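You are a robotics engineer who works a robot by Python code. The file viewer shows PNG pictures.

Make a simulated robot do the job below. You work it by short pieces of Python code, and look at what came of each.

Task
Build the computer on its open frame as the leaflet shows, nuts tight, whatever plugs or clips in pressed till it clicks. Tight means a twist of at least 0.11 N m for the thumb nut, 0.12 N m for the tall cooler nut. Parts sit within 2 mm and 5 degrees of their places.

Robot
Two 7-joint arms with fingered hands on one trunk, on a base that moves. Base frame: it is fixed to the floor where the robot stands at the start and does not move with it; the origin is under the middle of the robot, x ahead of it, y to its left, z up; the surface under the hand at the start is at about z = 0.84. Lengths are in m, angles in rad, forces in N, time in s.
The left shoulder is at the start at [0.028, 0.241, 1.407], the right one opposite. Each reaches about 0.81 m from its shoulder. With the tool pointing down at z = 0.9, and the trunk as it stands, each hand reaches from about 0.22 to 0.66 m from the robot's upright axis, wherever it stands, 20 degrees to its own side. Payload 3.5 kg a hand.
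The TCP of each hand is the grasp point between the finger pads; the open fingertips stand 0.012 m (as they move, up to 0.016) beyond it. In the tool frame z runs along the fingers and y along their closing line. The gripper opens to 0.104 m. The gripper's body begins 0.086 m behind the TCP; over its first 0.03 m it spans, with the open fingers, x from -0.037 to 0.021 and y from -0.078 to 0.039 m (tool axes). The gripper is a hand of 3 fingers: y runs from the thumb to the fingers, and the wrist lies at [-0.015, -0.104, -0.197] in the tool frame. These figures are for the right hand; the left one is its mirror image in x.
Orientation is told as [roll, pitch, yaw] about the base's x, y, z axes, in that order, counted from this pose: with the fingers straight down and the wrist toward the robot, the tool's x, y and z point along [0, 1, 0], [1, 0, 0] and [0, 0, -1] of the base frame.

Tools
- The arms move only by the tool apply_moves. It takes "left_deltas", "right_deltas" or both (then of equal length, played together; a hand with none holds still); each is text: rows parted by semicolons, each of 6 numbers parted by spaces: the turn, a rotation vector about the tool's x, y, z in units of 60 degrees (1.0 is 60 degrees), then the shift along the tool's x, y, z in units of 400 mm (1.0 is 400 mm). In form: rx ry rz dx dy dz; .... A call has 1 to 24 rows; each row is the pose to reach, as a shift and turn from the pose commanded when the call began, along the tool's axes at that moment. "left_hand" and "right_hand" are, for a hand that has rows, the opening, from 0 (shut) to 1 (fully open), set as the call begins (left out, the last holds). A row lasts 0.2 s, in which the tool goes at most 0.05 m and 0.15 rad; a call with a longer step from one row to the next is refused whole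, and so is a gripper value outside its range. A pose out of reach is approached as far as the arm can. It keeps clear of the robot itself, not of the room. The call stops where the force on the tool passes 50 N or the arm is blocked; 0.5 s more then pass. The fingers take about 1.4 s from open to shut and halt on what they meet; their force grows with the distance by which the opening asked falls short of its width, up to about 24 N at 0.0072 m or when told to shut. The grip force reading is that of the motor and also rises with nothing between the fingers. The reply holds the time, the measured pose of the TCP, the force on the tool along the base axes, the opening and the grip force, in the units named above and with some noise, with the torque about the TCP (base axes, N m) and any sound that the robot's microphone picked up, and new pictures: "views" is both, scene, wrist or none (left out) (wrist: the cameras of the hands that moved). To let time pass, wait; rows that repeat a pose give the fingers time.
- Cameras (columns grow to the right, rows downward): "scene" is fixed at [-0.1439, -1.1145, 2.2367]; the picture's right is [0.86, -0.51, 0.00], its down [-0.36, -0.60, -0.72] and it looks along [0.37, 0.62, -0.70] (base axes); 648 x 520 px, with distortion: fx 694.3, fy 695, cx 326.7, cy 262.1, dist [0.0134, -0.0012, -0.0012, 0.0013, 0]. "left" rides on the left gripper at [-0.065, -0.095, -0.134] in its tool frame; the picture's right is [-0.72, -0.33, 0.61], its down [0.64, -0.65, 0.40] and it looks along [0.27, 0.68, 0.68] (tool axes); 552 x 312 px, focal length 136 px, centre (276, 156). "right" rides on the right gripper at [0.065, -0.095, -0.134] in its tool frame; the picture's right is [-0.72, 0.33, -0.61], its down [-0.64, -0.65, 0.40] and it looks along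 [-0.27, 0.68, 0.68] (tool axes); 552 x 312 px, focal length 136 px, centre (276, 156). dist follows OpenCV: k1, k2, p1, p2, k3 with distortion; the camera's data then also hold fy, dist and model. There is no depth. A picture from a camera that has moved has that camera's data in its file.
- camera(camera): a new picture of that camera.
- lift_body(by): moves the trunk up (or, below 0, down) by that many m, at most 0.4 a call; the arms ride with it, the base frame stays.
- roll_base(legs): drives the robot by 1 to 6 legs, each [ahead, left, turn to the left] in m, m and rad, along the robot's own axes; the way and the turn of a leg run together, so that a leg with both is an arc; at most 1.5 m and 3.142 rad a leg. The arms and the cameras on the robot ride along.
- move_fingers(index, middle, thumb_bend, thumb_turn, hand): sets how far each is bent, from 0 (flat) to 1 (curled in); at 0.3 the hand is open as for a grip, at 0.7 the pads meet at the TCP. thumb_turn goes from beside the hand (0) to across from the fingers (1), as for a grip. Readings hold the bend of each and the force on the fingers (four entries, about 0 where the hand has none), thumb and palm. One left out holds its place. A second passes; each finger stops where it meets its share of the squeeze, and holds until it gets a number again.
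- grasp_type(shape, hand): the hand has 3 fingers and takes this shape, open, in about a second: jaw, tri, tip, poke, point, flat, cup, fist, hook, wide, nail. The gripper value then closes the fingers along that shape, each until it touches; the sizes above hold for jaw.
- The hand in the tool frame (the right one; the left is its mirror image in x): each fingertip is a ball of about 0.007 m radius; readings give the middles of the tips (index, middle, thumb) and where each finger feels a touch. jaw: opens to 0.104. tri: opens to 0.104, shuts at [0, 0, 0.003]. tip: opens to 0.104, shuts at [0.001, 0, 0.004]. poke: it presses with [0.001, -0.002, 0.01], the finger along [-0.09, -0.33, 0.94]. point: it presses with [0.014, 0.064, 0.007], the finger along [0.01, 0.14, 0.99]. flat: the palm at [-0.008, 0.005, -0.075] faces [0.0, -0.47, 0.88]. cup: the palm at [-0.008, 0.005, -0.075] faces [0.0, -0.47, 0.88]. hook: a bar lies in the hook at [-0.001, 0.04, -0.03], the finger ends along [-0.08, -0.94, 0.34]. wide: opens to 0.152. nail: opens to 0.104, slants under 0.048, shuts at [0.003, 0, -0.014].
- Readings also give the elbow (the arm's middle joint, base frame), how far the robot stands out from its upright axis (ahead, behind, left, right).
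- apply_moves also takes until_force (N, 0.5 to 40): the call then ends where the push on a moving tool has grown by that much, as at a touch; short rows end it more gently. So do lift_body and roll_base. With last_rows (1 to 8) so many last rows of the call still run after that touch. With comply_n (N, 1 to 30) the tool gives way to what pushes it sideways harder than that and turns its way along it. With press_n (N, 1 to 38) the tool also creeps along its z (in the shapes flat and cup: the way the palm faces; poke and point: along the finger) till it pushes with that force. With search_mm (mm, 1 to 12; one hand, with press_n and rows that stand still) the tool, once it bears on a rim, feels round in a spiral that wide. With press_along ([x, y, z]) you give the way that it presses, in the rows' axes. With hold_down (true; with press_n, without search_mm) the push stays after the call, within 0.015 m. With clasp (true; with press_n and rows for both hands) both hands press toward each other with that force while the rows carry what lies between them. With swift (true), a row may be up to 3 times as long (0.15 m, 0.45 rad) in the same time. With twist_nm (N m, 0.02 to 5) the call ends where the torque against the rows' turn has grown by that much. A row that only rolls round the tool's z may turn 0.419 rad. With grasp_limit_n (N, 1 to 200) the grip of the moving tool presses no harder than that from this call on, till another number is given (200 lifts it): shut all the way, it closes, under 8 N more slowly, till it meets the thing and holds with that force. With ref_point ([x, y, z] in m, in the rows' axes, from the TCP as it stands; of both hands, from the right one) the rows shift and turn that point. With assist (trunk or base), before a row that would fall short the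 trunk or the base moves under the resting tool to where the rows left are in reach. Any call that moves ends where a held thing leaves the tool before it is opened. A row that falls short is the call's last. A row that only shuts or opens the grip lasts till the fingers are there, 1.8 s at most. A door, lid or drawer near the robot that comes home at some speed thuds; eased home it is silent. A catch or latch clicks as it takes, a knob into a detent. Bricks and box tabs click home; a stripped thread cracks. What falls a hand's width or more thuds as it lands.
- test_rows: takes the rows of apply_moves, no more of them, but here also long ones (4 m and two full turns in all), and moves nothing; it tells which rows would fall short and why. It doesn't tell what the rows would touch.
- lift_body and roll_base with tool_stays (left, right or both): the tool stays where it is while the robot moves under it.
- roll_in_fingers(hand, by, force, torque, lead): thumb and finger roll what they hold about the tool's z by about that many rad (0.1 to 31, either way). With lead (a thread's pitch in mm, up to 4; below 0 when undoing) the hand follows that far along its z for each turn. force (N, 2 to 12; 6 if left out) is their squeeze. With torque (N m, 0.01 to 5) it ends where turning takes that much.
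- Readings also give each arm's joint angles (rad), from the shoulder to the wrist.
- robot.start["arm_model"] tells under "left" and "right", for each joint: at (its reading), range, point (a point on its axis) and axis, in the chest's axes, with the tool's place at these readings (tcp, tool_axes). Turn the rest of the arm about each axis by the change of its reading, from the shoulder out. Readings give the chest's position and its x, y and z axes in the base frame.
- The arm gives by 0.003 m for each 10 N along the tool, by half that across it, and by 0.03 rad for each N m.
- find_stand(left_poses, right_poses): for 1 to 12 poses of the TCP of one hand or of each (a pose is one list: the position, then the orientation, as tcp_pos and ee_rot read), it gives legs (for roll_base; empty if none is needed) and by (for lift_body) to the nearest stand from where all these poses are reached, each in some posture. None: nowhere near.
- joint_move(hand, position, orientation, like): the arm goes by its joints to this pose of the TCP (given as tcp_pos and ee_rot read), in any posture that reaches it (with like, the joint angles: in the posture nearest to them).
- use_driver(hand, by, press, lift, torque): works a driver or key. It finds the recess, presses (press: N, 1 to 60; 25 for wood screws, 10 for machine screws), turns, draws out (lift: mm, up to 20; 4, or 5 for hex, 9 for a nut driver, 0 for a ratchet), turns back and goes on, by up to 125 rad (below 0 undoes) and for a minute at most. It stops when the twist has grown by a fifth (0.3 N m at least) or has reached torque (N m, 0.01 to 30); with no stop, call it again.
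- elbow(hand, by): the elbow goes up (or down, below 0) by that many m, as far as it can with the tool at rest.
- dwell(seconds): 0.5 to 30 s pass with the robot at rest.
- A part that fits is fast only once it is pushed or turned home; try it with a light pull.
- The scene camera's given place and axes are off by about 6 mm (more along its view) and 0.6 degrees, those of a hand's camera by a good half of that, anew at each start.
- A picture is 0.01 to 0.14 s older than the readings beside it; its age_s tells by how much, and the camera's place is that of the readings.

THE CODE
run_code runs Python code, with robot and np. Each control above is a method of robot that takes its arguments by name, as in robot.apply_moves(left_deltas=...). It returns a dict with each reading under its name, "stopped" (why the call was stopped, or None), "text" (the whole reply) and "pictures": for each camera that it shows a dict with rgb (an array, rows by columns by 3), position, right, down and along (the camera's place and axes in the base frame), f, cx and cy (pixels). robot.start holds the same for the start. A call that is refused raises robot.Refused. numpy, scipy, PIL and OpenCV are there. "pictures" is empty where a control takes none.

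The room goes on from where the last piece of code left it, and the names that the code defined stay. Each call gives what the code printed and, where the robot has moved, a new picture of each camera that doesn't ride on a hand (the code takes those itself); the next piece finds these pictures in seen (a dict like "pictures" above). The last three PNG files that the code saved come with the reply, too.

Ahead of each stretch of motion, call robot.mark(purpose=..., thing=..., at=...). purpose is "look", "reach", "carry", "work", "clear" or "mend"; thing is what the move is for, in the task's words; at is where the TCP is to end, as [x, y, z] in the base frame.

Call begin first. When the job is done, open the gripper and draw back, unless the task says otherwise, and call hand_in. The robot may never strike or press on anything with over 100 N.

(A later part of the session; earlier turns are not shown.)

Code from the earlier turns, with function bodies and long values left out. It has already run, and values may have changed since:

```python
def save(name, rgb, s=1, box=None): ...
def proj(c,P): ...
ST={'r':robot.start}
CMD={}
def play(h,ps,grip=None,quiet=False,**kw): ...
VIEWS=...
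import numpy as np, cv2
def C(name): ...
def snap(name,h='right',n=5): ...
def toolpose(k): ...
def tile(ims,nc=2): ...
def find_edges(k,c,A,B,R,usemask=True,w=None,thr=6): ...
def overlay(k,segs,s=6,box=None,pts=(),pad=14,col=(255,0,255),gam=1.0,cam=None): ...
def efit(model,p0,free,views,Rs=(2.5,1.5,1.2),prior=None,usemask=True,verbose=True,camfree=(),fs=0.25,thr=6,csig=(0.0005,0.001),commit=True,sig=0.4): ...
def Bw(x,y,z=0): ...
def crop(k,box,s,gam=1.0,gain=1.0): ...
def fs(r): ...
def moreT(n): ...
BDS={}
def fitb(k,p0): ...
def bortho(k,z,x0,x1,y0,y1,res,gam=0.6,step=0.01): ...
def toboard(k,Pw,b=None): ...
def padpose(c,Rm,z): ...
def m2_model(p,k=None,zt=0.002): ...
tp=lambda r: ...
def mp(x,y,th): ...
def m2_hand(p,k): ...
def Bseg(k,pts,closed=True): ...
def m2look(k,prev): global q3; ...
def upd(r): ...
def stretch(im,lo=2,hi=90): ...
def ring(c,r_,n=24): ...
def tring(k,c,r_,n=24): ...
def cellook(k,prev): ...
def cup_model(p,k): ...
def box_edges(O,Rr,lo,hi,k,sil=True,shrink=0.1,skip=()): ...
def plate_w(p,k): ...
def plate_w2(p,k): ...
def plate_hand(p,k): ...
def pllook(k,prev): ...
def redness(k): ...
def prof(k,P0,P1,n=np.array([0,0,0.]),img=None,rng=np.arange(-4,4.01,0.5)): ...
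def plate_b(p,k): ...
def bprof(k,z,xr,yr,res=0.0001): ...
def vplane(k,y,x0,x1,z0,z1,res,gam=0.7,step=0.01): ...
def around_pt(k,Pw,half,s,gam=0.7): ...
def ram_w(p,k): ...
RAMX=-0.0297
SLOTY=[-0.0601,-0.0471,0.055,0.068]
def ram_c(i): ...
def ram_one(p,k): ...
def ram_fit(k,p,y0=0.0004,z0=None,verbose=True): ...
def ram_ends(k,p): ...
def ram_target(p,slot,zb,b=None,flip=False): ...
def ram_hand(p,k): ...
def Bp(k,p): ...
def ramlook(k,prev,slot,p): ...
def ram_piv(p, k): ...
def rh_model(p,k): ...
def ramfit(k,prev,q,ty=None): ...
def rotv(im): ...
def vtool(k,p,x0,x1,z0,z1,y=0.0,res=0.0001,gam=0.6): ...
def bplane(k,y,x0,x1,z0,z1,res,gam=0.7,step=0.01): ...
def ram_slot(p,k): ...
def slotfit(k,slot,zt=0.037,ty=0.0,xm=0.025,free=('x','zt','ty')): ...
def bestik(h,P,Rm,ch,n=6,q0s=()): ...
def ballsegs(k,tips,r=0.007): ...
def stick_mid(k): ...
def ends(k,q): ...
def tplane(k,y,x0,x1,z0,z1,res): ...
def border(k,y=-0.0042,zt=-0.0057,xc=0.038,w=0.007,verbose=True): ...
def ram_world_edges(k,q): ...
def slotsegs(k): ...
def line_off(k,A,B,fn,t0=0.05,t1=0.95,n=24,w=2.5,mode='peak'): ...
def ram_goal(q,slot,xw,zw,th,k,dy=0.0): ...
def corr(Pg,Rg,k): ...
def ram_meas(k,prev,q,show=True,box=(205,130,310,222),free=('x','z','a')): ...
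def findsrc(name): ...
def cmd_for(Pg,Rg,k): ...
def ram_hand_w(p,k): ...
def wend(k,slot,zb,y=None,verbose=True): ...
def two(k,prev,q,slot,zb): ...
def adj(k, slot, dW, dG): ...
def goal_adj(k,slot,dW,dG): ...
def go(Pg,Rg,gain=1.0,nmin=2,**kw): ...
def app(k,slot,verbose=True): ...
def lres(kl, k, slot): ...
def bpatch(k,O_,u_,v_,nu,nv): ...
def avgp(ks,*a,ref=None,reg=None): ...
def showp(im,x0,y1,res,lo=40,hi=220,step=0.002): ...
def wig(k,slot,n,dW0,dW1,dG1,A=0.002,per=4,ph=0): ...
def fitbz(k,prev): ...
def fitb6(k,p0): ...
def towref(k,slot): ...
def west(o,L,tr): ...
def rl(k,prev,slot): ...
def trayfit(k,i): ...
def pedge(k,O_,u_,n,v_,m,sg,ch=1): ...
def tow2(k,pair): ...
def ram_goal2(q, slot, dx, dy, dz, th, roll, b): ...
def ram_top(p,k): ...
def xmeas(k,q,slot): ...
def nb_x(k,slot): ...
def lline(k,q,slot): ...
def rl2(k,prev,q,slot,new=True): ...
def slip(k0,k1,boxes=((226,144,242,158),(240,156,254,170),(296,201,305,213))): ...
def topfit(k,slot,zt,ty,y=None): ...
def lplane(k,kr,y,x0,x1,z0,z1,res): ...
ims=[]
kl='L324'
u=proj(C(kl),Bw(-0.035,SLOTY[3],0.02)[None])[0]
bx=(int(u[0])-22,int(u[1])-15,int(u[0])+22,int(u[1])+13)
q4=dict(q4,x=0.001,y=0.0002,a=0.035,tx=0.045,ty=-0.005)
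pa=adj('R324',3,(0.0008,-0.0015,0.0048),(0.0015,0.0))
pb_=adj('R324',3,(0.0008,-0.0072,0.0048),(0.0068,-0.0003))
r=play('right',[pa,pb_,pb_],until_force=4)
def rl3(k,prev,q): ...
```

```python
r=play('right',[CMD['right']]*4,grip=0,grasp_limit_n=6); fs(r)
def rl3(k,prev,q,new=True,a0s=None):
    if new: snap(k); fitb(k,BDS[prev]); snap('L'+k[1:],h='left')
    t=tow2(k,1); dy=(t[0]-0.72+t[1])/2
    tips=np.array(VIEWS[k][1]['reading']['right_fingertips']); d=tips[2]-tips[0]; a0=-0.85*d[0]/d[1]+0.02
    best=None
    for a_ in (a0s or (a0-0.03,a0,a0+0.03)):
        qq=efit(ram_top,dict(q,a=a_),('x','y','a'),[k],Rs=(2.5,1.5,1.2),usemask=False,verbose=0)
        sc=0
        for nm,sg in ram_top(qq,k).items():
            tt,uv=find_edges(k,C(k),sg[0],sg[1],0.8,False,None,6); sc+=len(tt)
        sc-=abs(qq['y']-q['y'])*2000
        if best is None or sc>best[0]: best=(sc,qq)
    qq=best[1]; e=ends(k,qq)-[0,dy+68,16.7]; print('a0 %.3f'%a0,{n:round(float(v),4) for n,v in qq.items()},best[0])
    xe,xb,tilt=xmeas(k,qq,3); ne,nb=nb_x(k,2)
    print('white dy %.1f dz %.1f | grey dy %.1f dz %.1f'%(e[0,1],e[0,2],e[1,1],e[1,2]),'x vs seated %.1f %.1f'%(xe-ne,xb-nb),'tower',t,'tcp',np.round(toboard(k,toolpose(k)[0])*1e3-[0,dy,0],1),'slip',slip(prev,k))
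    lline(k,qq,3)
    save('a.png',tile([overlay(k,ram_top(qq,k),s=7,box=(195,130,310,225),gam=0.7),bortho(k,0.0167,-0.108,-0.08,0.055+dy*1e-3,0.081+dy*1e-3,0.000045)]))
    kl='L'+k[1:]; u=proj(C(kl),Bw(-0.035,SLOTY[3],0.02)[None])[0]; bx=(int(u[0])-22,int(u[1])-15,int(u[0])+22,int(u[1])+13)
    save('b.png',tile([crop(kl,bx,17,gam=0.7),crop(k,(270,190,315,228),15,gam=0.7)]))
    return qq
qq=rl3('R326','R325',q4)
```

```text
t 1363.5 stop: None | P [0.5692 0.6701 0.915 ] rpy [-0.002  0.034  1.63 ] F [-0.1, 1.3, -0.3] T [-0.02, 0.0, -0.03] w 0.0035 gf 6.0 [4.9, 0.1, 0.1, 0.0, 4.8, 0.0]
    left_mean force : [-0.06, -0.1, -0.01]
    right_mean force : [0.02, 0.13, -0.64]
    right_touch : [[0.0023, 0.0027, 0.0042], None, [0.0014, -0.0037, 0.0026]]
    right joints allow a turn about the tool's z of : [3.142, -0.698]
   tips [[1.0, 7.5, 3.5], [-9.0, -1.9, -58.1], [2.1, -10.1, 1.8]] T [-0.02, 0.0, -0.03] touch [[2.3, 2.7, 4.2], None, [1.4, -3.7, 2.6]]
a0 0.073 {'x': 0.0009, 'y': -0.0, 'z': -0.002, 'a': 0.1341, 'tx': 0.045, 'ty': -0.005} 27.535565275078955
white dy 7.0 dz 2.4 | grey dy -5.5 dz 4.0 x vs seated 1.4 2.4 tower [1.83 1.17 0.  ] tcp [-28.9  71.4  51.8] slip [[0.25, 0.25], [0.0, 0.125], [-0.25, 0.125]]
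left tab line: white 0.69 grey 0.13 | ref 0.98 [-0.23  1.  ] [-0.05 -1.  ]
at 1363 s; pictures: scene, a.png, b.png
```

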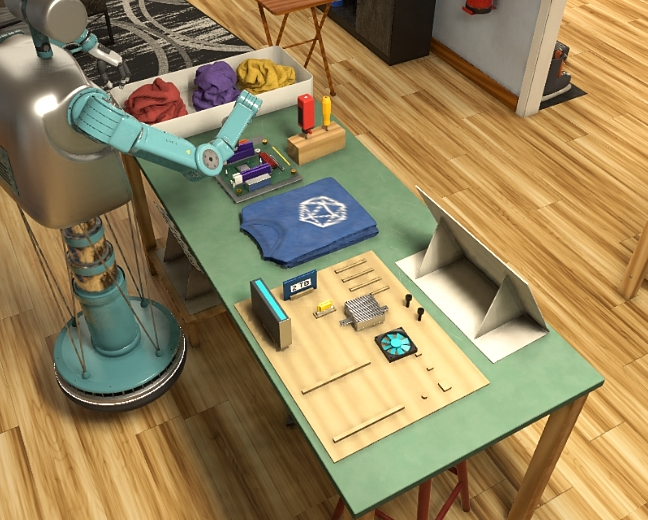

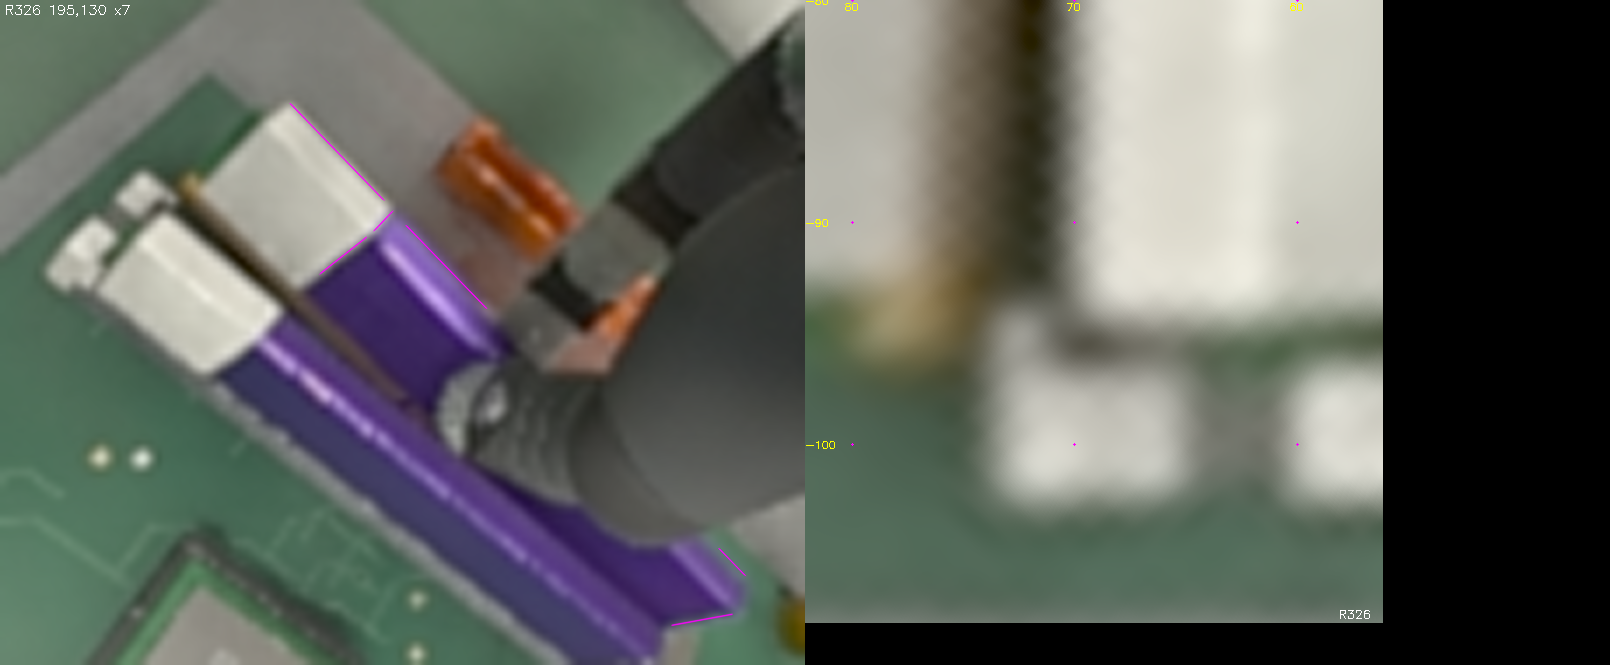

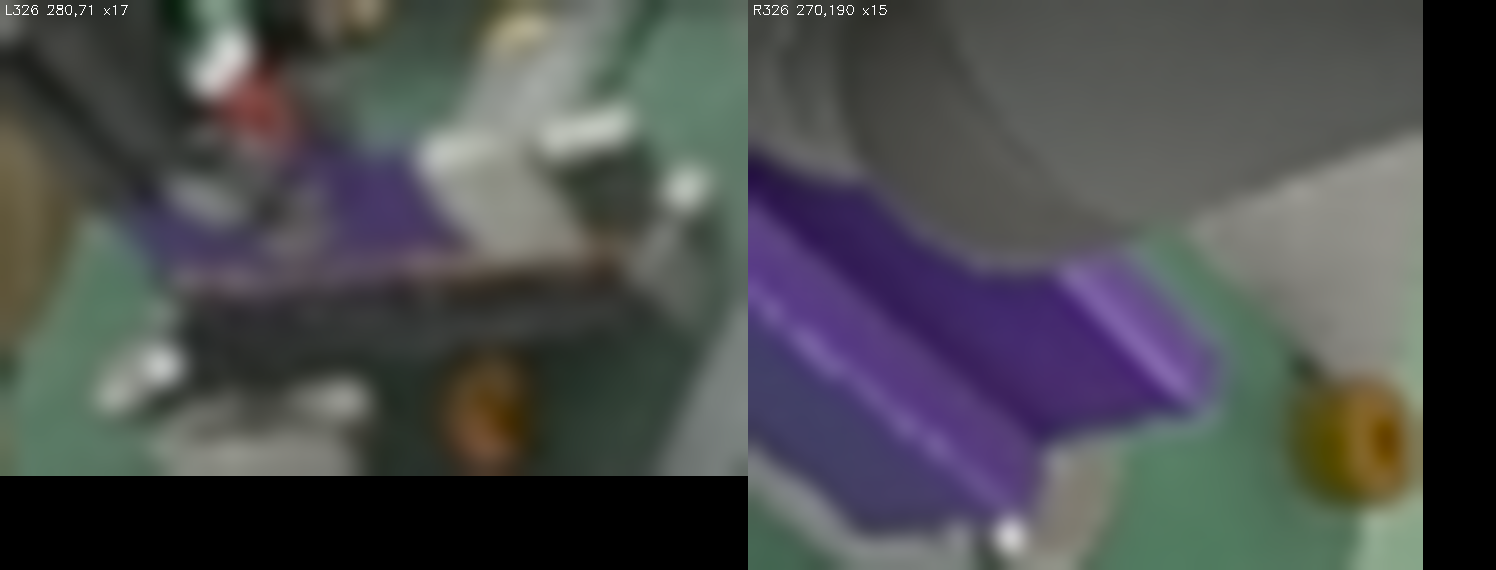

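```python
q4=dict(qq)
p1=adj('R326',3,(0.0,-0.003,-0.0012),(-0.003,-0.0008))
r=play('right',[p1,p1,p1],until_force=4); fs(r)
qq=rl3('R327','R326',q4,a0s=(0.05,0.08,0.11,0.134))
```

```text
t 1364.2 stop: None | P [0.5698 0.6678 0.9147] rpy [-0.002  0.034  1.63 ] F [-0.4, -0.3, 0.0] T [0.0, -0.01, -0.01] w 0.003 gf 6.6 [4.7, 0.1, 0.0, 0.0, 4.7, 0.0]
    left_mean force : [0.05, -0.12, -0.02]
    right_mean force : [-0.24, 0.11, 0.01]
    right_touch : [[0.0015, 0.0028, 0.0041], None, [0.0007, -0.0051, 0.0025]]
    right joints allow a turn about the tool's z of : [3.316, -0.698]
   tips [[1.0, 7.5, 3.5], [-9.0, -1.9, -58.1], [2.1, -10.1, 1.8]] T [0.0, -0.01, -0.01] touch [[1.5, 2.8, 4.1], None, [0.7, -5.1, 2.5]]
a0 0.073 {'x': 0.0006, 'y': -0.0005, 'z': -0.002, 'a': 0.0872, 'tx': 0.045, 'ty': -0.005} 28.136373939156602
white dy 0.5 dz 2.3 | grey dy -5.6 dz 3.7 x vs seated 1.3 2.5 tower [ 1.9   1.12 -0.09] tcp [-28.8  68.6  51.6] slip [[-1.375, 1.625], [-0.75, 1.25], [1.125, -1.0]]
left tab line: white 0.68 grey 0.02 | ref 1.76 [0.74 0.28] [-0.1  -0.99]
at 1364 s; pictures: scene, a.png, b.png
```

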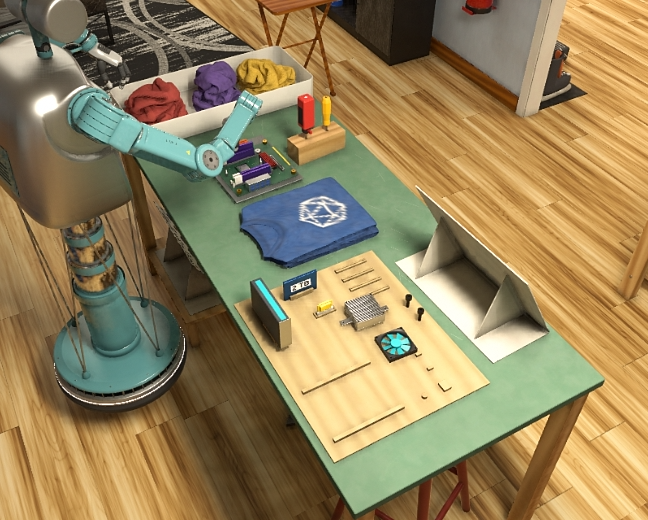

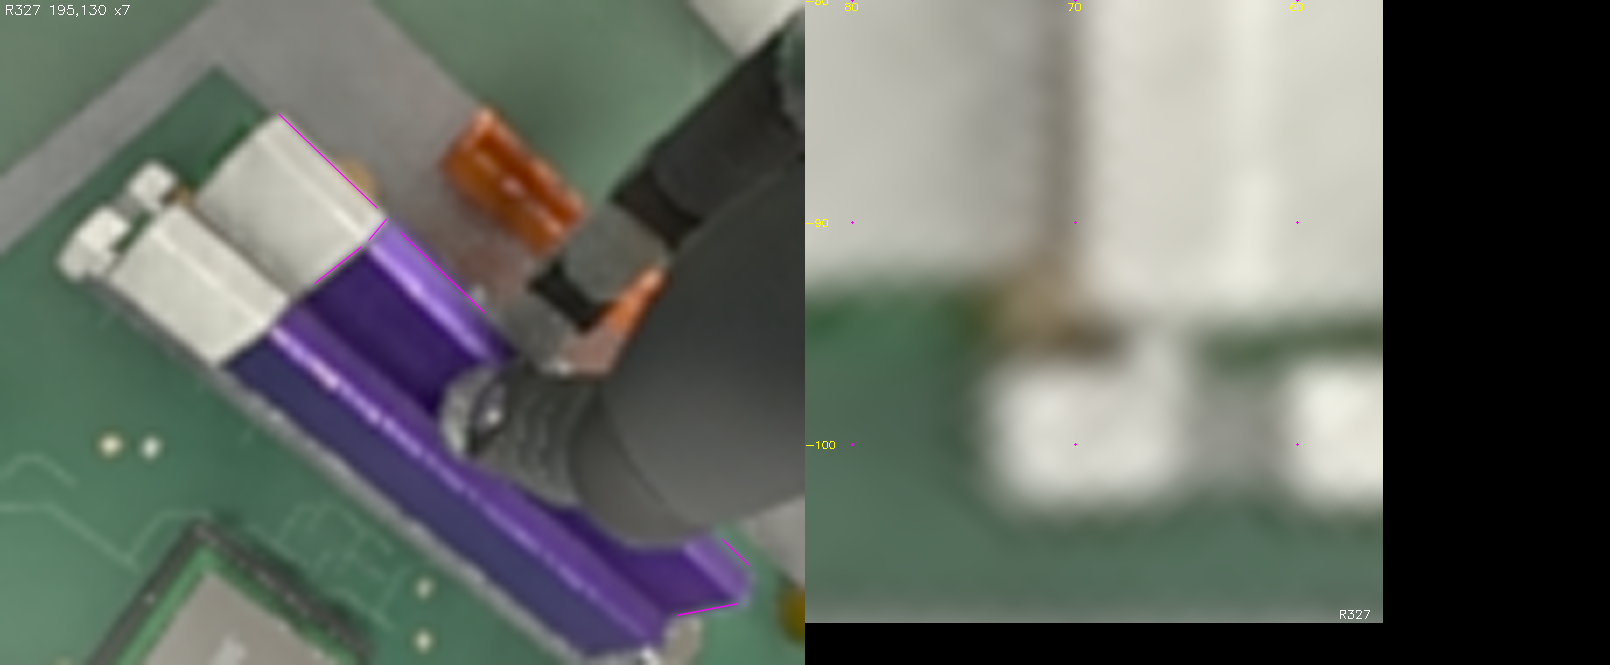

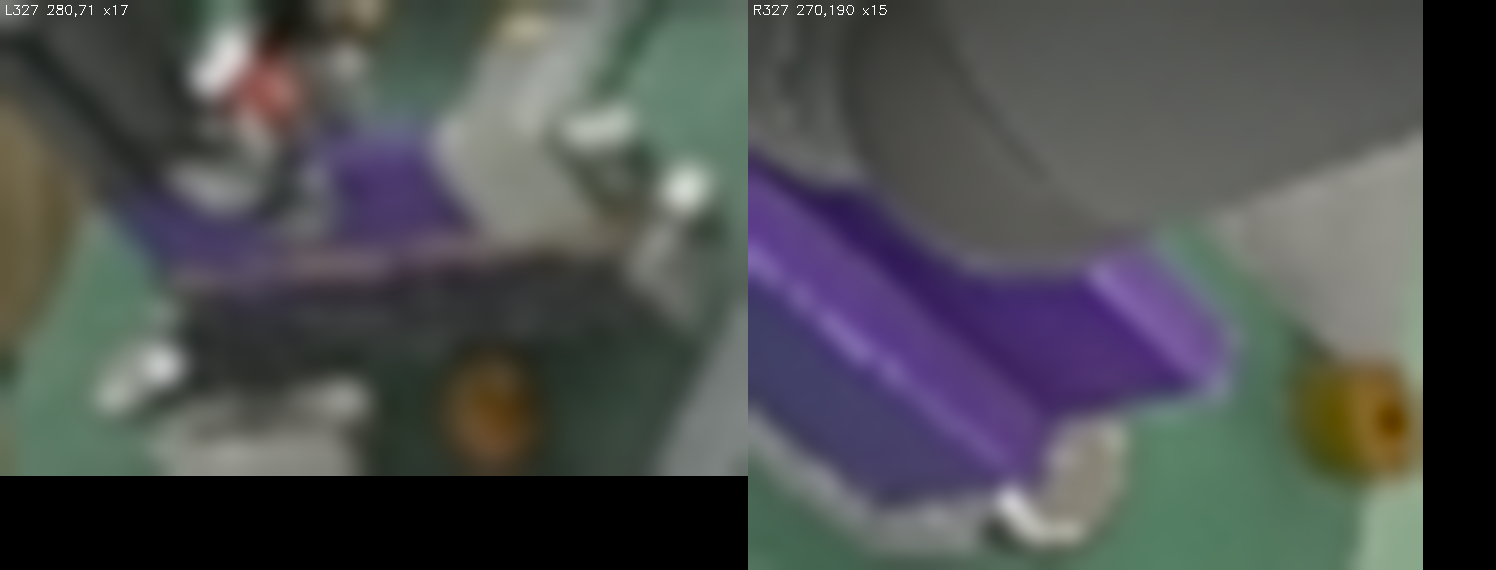

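```python
robot.mark(purpose="work",thing="memory stick",at=list(np.round(Bw(RAMX,0.0688,0.044),3)))
q4=dict(qq)
p0_=adj('R327',3,(0.0,-0.0001,-0.0024),(-0.0001,-0.0004))
p1=adj('R327',3,(-0.0003,-0.0001,-0.0047),(-0.0001,-0.0008))
r=play('right',[p0_,p1,p1,p1],until_force=3.5); fs(r)
qq=rl3('R328','R327',q4,a0s=(0.06,0.087,0.11,0.134))
```

```text
t 1365.2 stop: None | P [0.5678 0.6667 0.9125] rpy [-0.033  0.038  1.63 ] F [0.6, 0.2, 0.1] T [0.02, 0.01, -0.03] w 0.0051 gf 6.2 [5.1, 0.0, 0.1, 0.1, 4.9, 0.0]
    left_mean force : [0.14, -0.3, -0.06]
    right_mean force : [0.43, 0.0, -0.26]
    right_touch : [[0.0016, 0.0016, 0.0038], None, [0.0003, -0.0058, 0.003]]
    right joints allow a turn about the tool's z of : [2.443, -0.873]
   tips [[1.0, 7.5, 3.5], [-9.0, -1.9, -58.1], [-0.4, -10.9, 1.7]] T [0.02, 0.01, -0.03] touch [[1.6, 1.6, 3.8], None, [0.3, -5.8, 3.0]]
a0 -0.045 {'x': 0.0001, 'y': -0.0003, 'z': -0.002, 'a': 0.0058, 'tx': 0.045, 'ty': -0.005} 27.63635404552589
white dy -5.8 dz -2.3 | grey dy -1.2 dz 2.7 x vs seated 1.8 2.8 tower [ 2.05  1.41 -0.07] tcp [-30.   67.5  48.8] slip [[-1.875, 2.375], [-0.75, 2.125], [1.875, -2.0]]
left tab line: white 0.76 grey -0.60 | ref 1.02 [-0.12  1.09] [-0.15 -0.99]
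at 1365 s; pictures: scene, a.png, b.png
```

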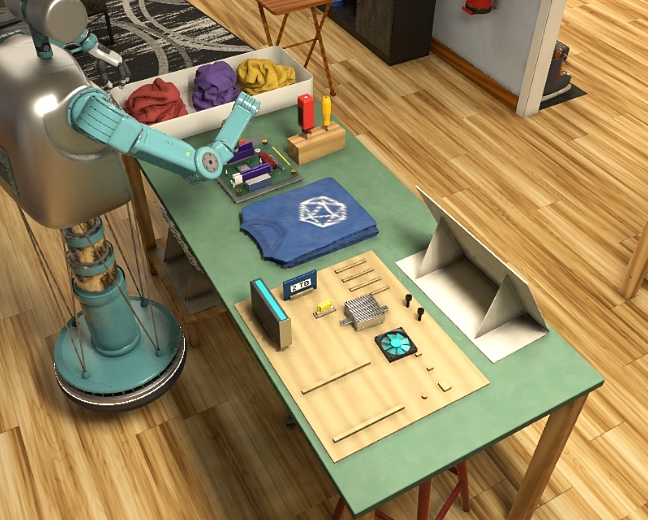

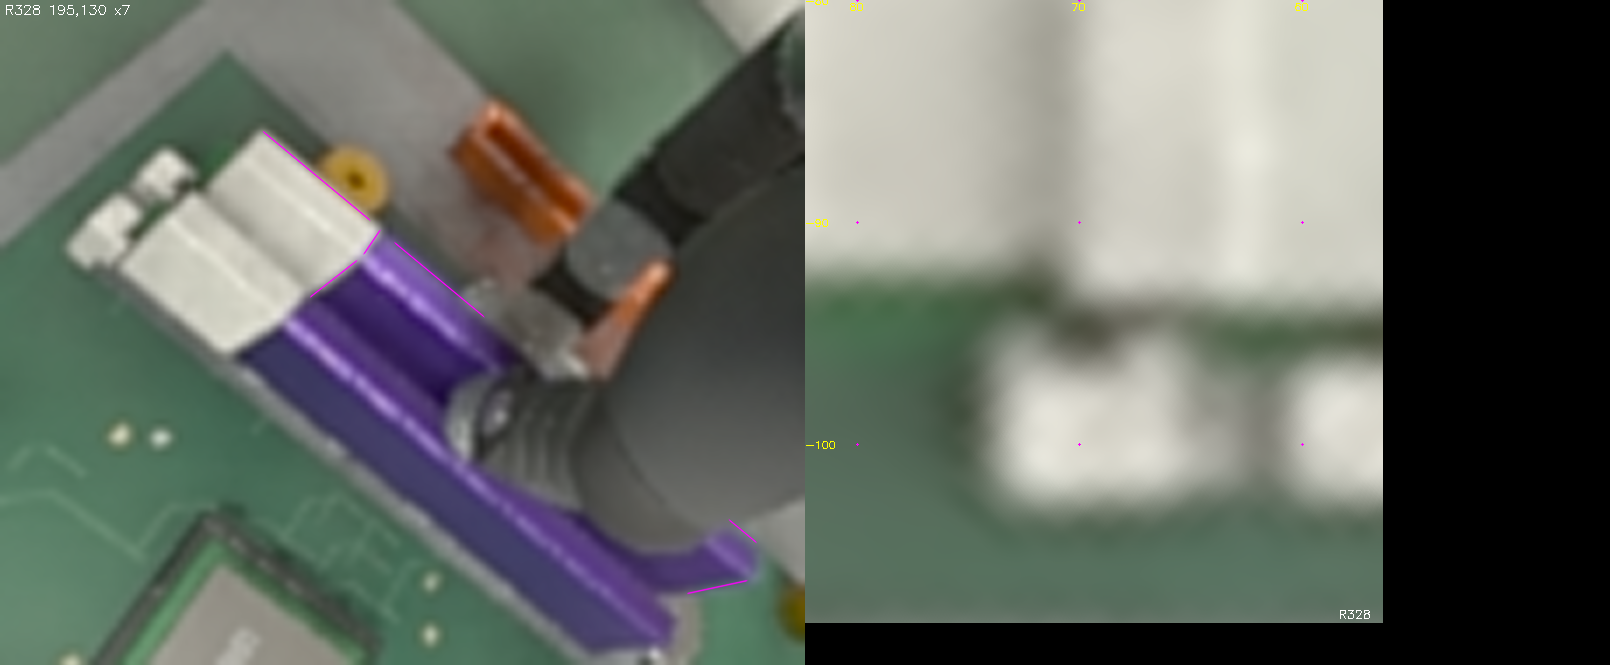

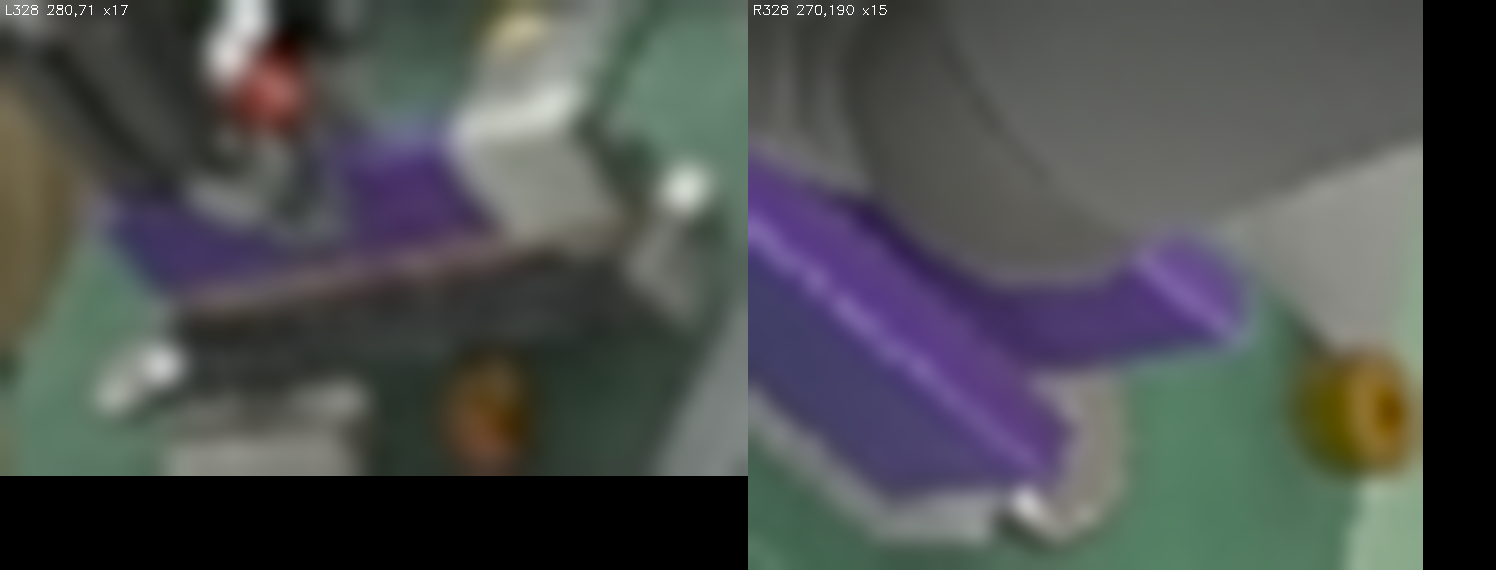

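```python
robot.mark(purpose="mend",thing="memory stick",at=list(np.round(Bw(RAMX,0.0688,0.05),3)))
q4=dict(qq)
pa=adj('R328',3,(0.0,0.001,0.004),(0.001,0.004)); p1=adj('R328',3,(0.0,0.005,0.004),(0.0022,0.004))
r=play('right',[pa,p1,p1],until_force=3.5); fs(r)
qq=rl3('R329','R328',q4,a0s=(-0.04,-0.02,0.006,0.03,0.06))
```

```text
t 1366.2 stop: None | P [0.568  0.6697 0.9158] rpy [-0.033  0.039  1.611] F [-0.1, 0.5, -0.3] T [0.0, 0.0, 0.0] w 0.0051 gf 6.5 [5.0, 0.1, 0.0, 0.1, 4.9, 0.0]
    right_touch : [[0.0012, 0.0023, 0.0044], None, [0.0004, -0.0048, 0.0035]]
    right joints allow a turn about the tool's z of : [2.443, -0.873]
   tips [[1.0, 7.5, 3.5], [-9.0, -1.9, -58.1], [-0.4, -10.9, 1.7]] T [0.0, 0.0, 0.0] touch [[1.2, 2.3, 4.4], None, [0.4, -4.8, 3.5]]
a0 -0.045 {'x': 0.0001, 'y': -0.0003, 'z': -0.002, 'a': -0.0209, 'tx': 0.045, 'ty': -0.005} 28.878667181396157
white dy -2.4 dz 1.2 | grey dy 3.4 dz 6.0 x vs seated 1.2 1.9 tower [ 1.76  1.18 -0.03] tcp [-30.8  71.6  52.1] slip [[-0.625, 1.0], [-0.375, 0.625], [0.625, -0.75]]
left tab line: white 0.70 grey 0.19 | ref 1.40 [0.46 1.08] [-0.16 -0.99]
at 1366 s; pictures: scene, a.png, b.png
```

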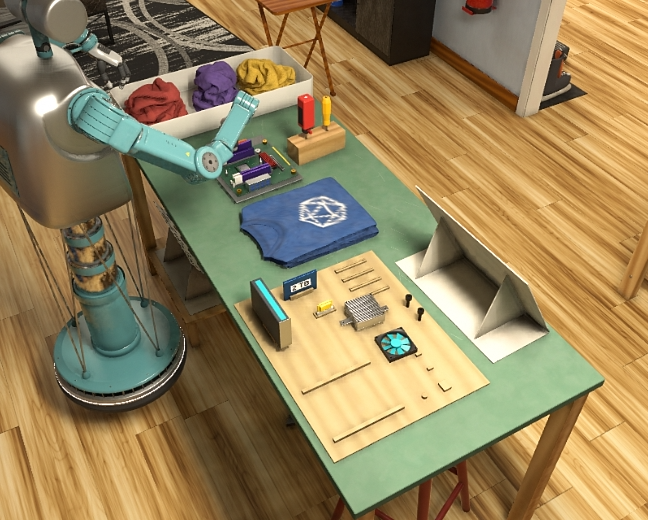

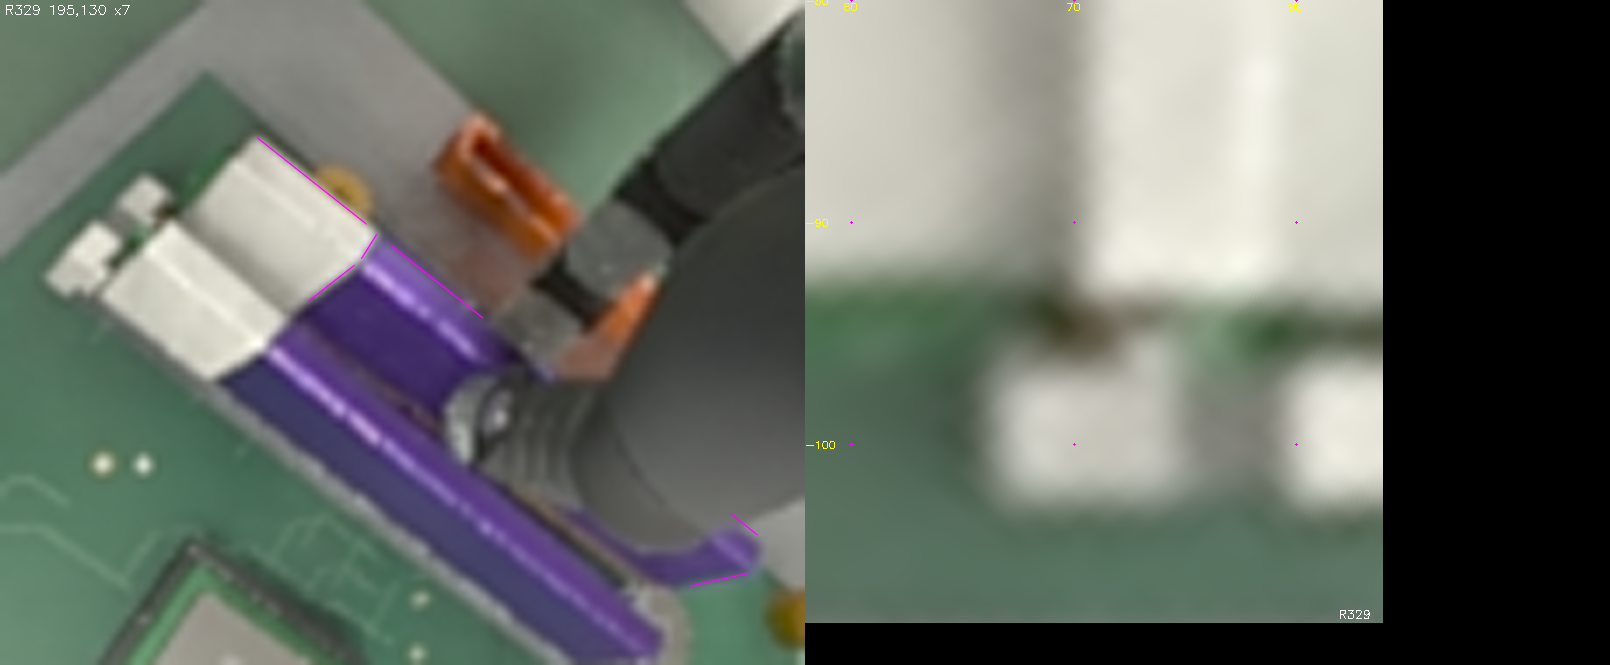

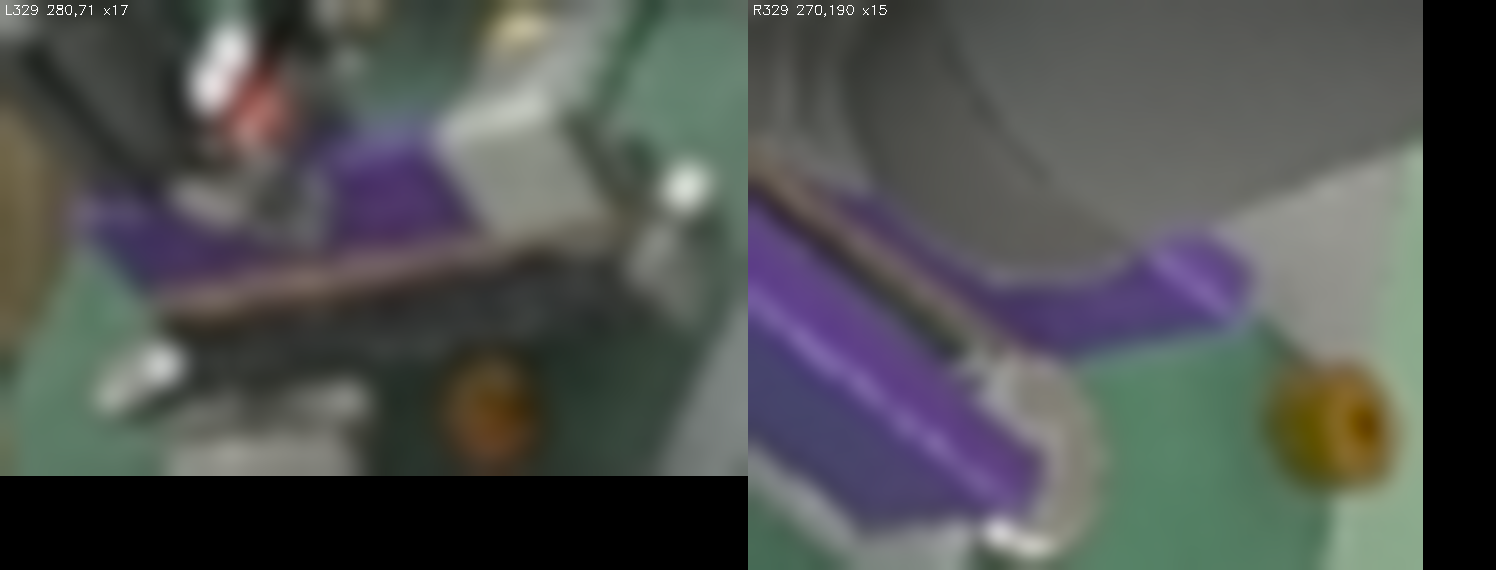

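```python
q4=dict(qq)
p1=adj('R329',3,(-0.0004,0.0024,0.0003),(-0.0026,0.0))
r=play('right',[p1,p1,p1],until_force=3.5); fs(r)
qq=rl3('R330','R329',q4,a0s=(-0.05,-0.02,0.006,0.03))
```

```text
t 1366.9 stop: None | P [0.5678 0.6716 0.9154] rpy [-0.033  0.038  1.571] F [0.1, -1.3, -0.5] T [-0.01, -0.02, 0.0] w 0.0051 gf 5.6 [5.1, 0.0, 0.0, 0.1, 4.7, 0.0]
    left_mean force : [-0.17, 0.12, -0.18]
    right_mean force : [0.43, -0.13, -0.44]
    right_touch : [[0.0009, 0.0018, 0.004], None, [0.0005, -0.0048, 0.0028]]
    right joints allow a turn about the tool's z of : [2.269, -0.873]
   tips [[1.0, 7.5, 3.5], [-9.0, -1.9, -58.1], [-0.4, -10.9, 1.7]] T [-0.01, -0.02, 0.0] touch [[0.9, 1.8, 4.0], None, [0.5, -4.8, 2.8]]
a0 -0.045 {'x': 0.0001, 'y': -0.0004, 'z': -0.002, 'a': -0.0232, 'tx': 0.045, 'ty': -0.005} 28.98416663717325
white dy 0.6 dz 1.2 | grey dy 1.4 dz 6.0 x vs seated 1.8 2.7 tower [1.96 1.35 0.12] tcp [-30.3  72.1  52.2] slip [[-0.125, 0.125], [0.0, 0.125], [0.0, 0.0]]
left tab line: white 0.67 grey -0.03 | ref 1.20 [-0.66  1.58] [-0.12 -0.99]
at 1367 s; pictures: scene, a.png, b.png
```

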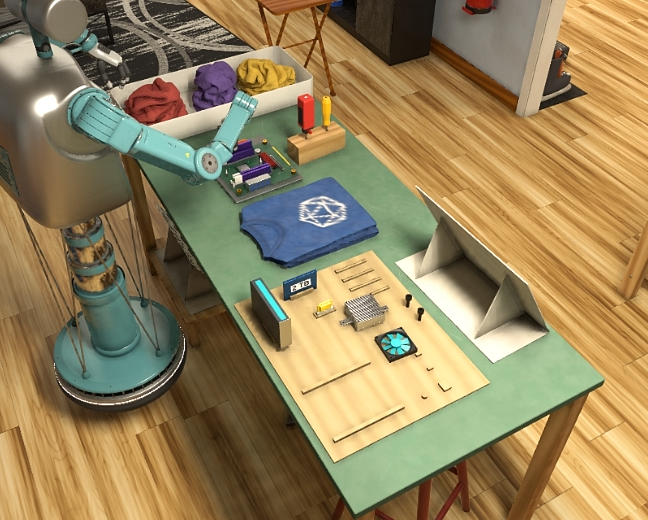

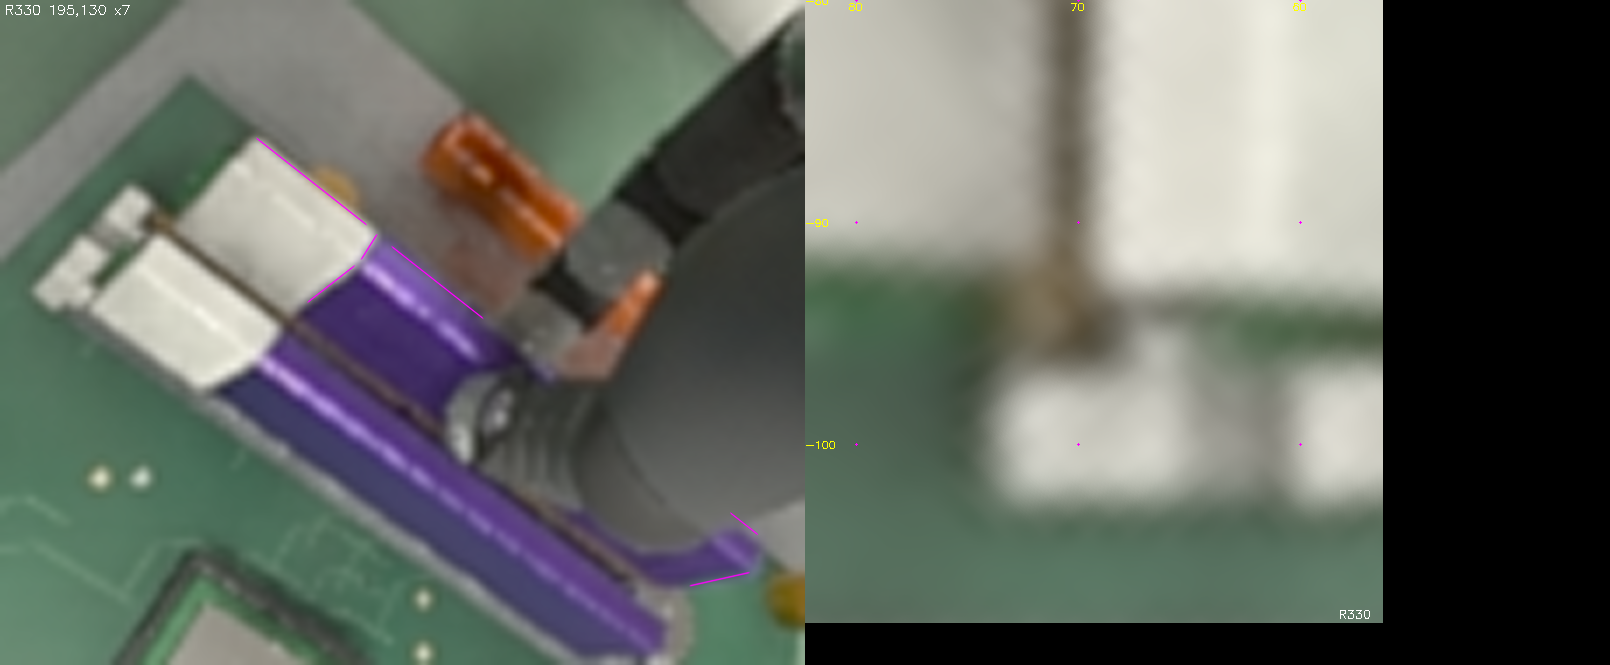

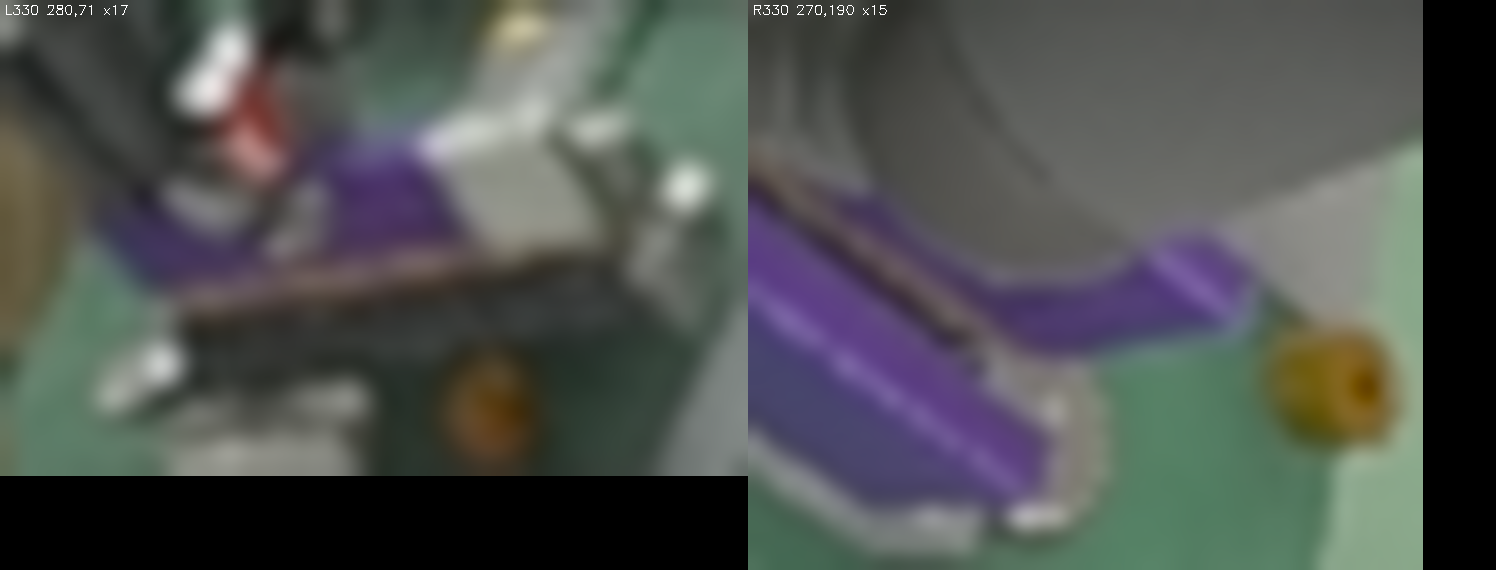

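```python
robot.mark(purpose="work",thing="memory stick",at=list(np.round(Bw(RAMX,0.0688,0.044),3)))
q4=dict(qq)
pa=adj('R330',3,(-0.0002,-0.0008,-0.0008),(0.0002,-0.0008)); p1=adj('R330',3,(-0.0002,-0.0008,-0.0033),(0.0002,-0.0033))
r=play('right',[pa,p1,p1],until_force=3.5); fs(r)
qq=rl3('R331','R330',q4,a0s=(-0.08,-0.05,-0.02,0.006,0.04))
```

```text
t 1367.7 stop: None | P [0.567  0.6696 0.9124] rpy [-0.033  0.038  1.581] F [-0.3, 0.2, -0.6] T [0.04, 0.0, 0.01] w 0.0051 gf 5.8 [4.9, 0.1, 0.0, 0.1, 4.9, 0.0]
    right_touch : [[0.0006, 0.0021, 0.0045], None, [0.0005, -0.005, 0.0035]]
    right joints allow a turn about the tool's z of : [2.269, -0.873]
   tips [[1.0, 7.5, 3.5], [-9.0, -1.9, -58.1], [-0.4, -10.9, 1.7]] T [0.04, 0.0, 0.01] touch [[0.6, 2.1, 4.5], None, [0.5, -5.0, 3.5]]
a0 -0.045 {'x': 0.0, 'y': -0.0, 'z': -0.002, 'a': -0.0175, 'tx': 0.045, 'ty': -0.005} 26.32488734177101
white dy -0.4 dz -2.0 | grey dy 0.9 dz 3.0 x vs seated 1.2 2.4 tower [ 1.89  1.29 -0.  ] tcp [-30.7  71.   49.1] slip [[0.25, -0.375], [0.125, -0.25], [-0.5, 0.125]]
left tab line: white 0.82 grey -0.30 | ref 0.58 [-0.56  0.9 ] [-0.12 -0.99]
at 1368 s; pictures: scene, a.png, b.png
```

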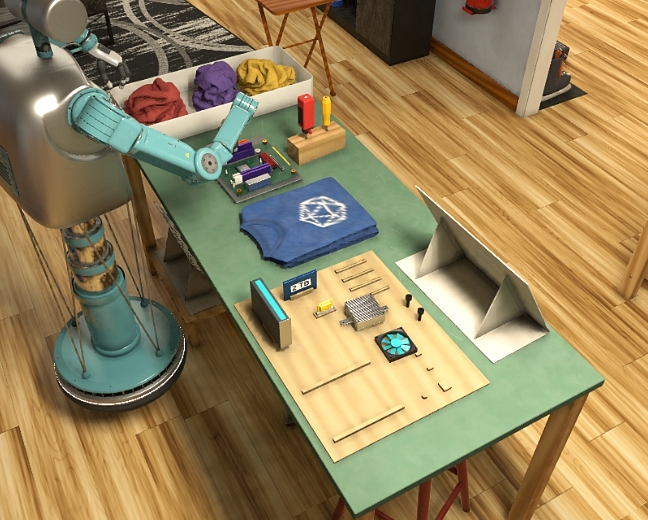

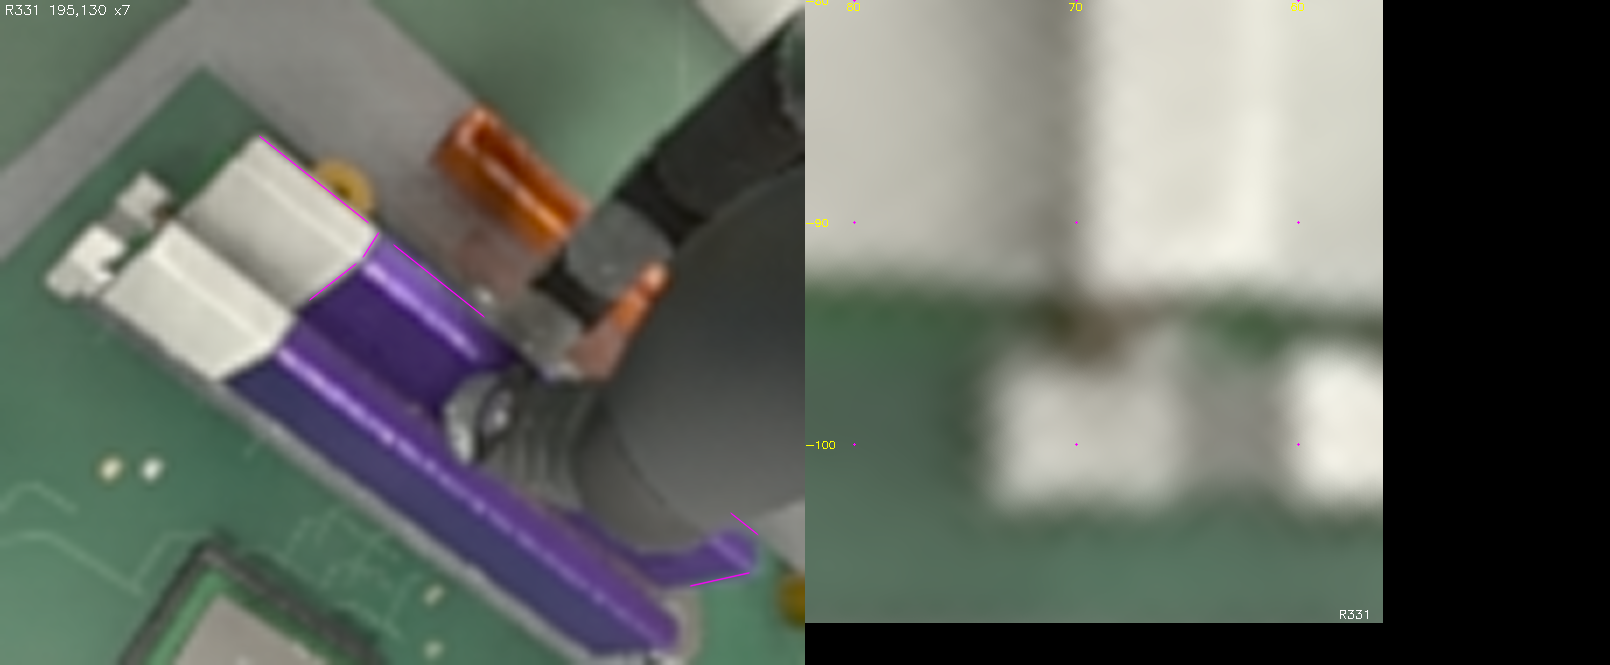

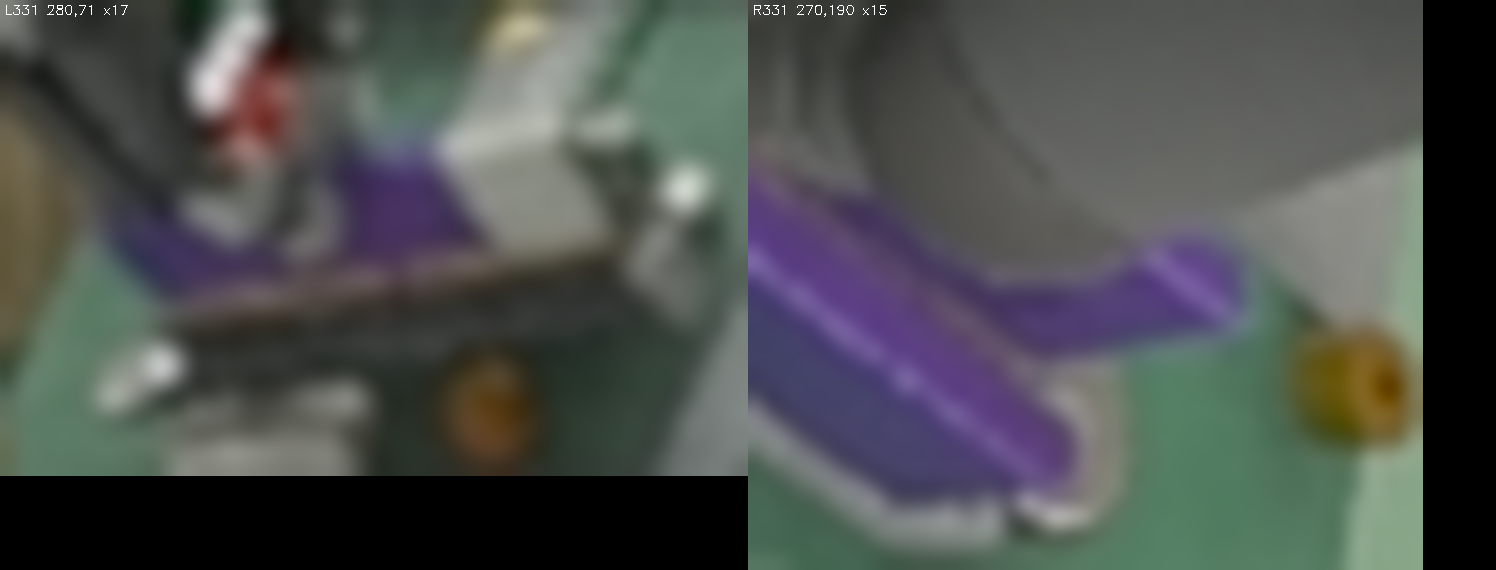

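```python
q4=dict(qq)
pa=adj('R331',3,(-0.0016,0.0,0.0),(-0.0005,0.0)); p1=adj('R331',3,(-0.0022,0.0,-0.0003),(-0.0005,-0.0025))
r=play('right',[pa,p1,p1,p1],until_force=3.5); fs(r)
qq=rl3('R332','R331',q4,a0s=(-0.08,-0.05,-0.02,0.006,0.04))
```

```text
t 1368.9 stop: None | P [0.5666 0.67   0.9104] rpy [-0.016  0.036  1.572] F [0.5, -0.7, -0.1] T [0.01, 0.01, -0.01] w 0.0051 gf 6.1 [5.0, 0.0, 0.1, 0.0, 4.8, 0.0]
    left_mean force : [-0.25, 0.09, -0.18]
    right_mean force : [-0.03, -0.23, -0.32]
    right_touch : [[0.0004, 0.002, 0.0037], None, [-0.0003, -0.0055, 0.0019]]
    right joints allow a turn about the tool's z of : [2.443, -0.873]
   tips [[1.0, 7.5, 3.5], [-9.0, -1.9, -58.1], [-0.4, -10.9, 1.7]] T [0.01, 0.01, -0.01] touch [[0.4, 2.0, 3.7], None, [-0.3, -5.5, 1.9]]
a0 -0.045 {'x': -0.0, 'y': -0.0001, 'z': -0.002, 'a': -0.0255, 'tx': 0.045, 'ty': -0.005} 26.876929505225164
white dy 0.0 dz -2.6 | grey dy 1.3 dz 0.2 x vs seated -0.2 0.7 tower [ 1.86  1.22 -0.05] tcp [-31.8  71.5  47.3] slip [[-0.25, 0.25], [0.0, 0.25], [0.25, -0.125]]
left tab line: white 0.78 grey -0.20 | ref 0.31 [-0.67  0.6 ] [-0.13 -0.99]
at 1369 s; pictures: scene, a.png, b.png
```

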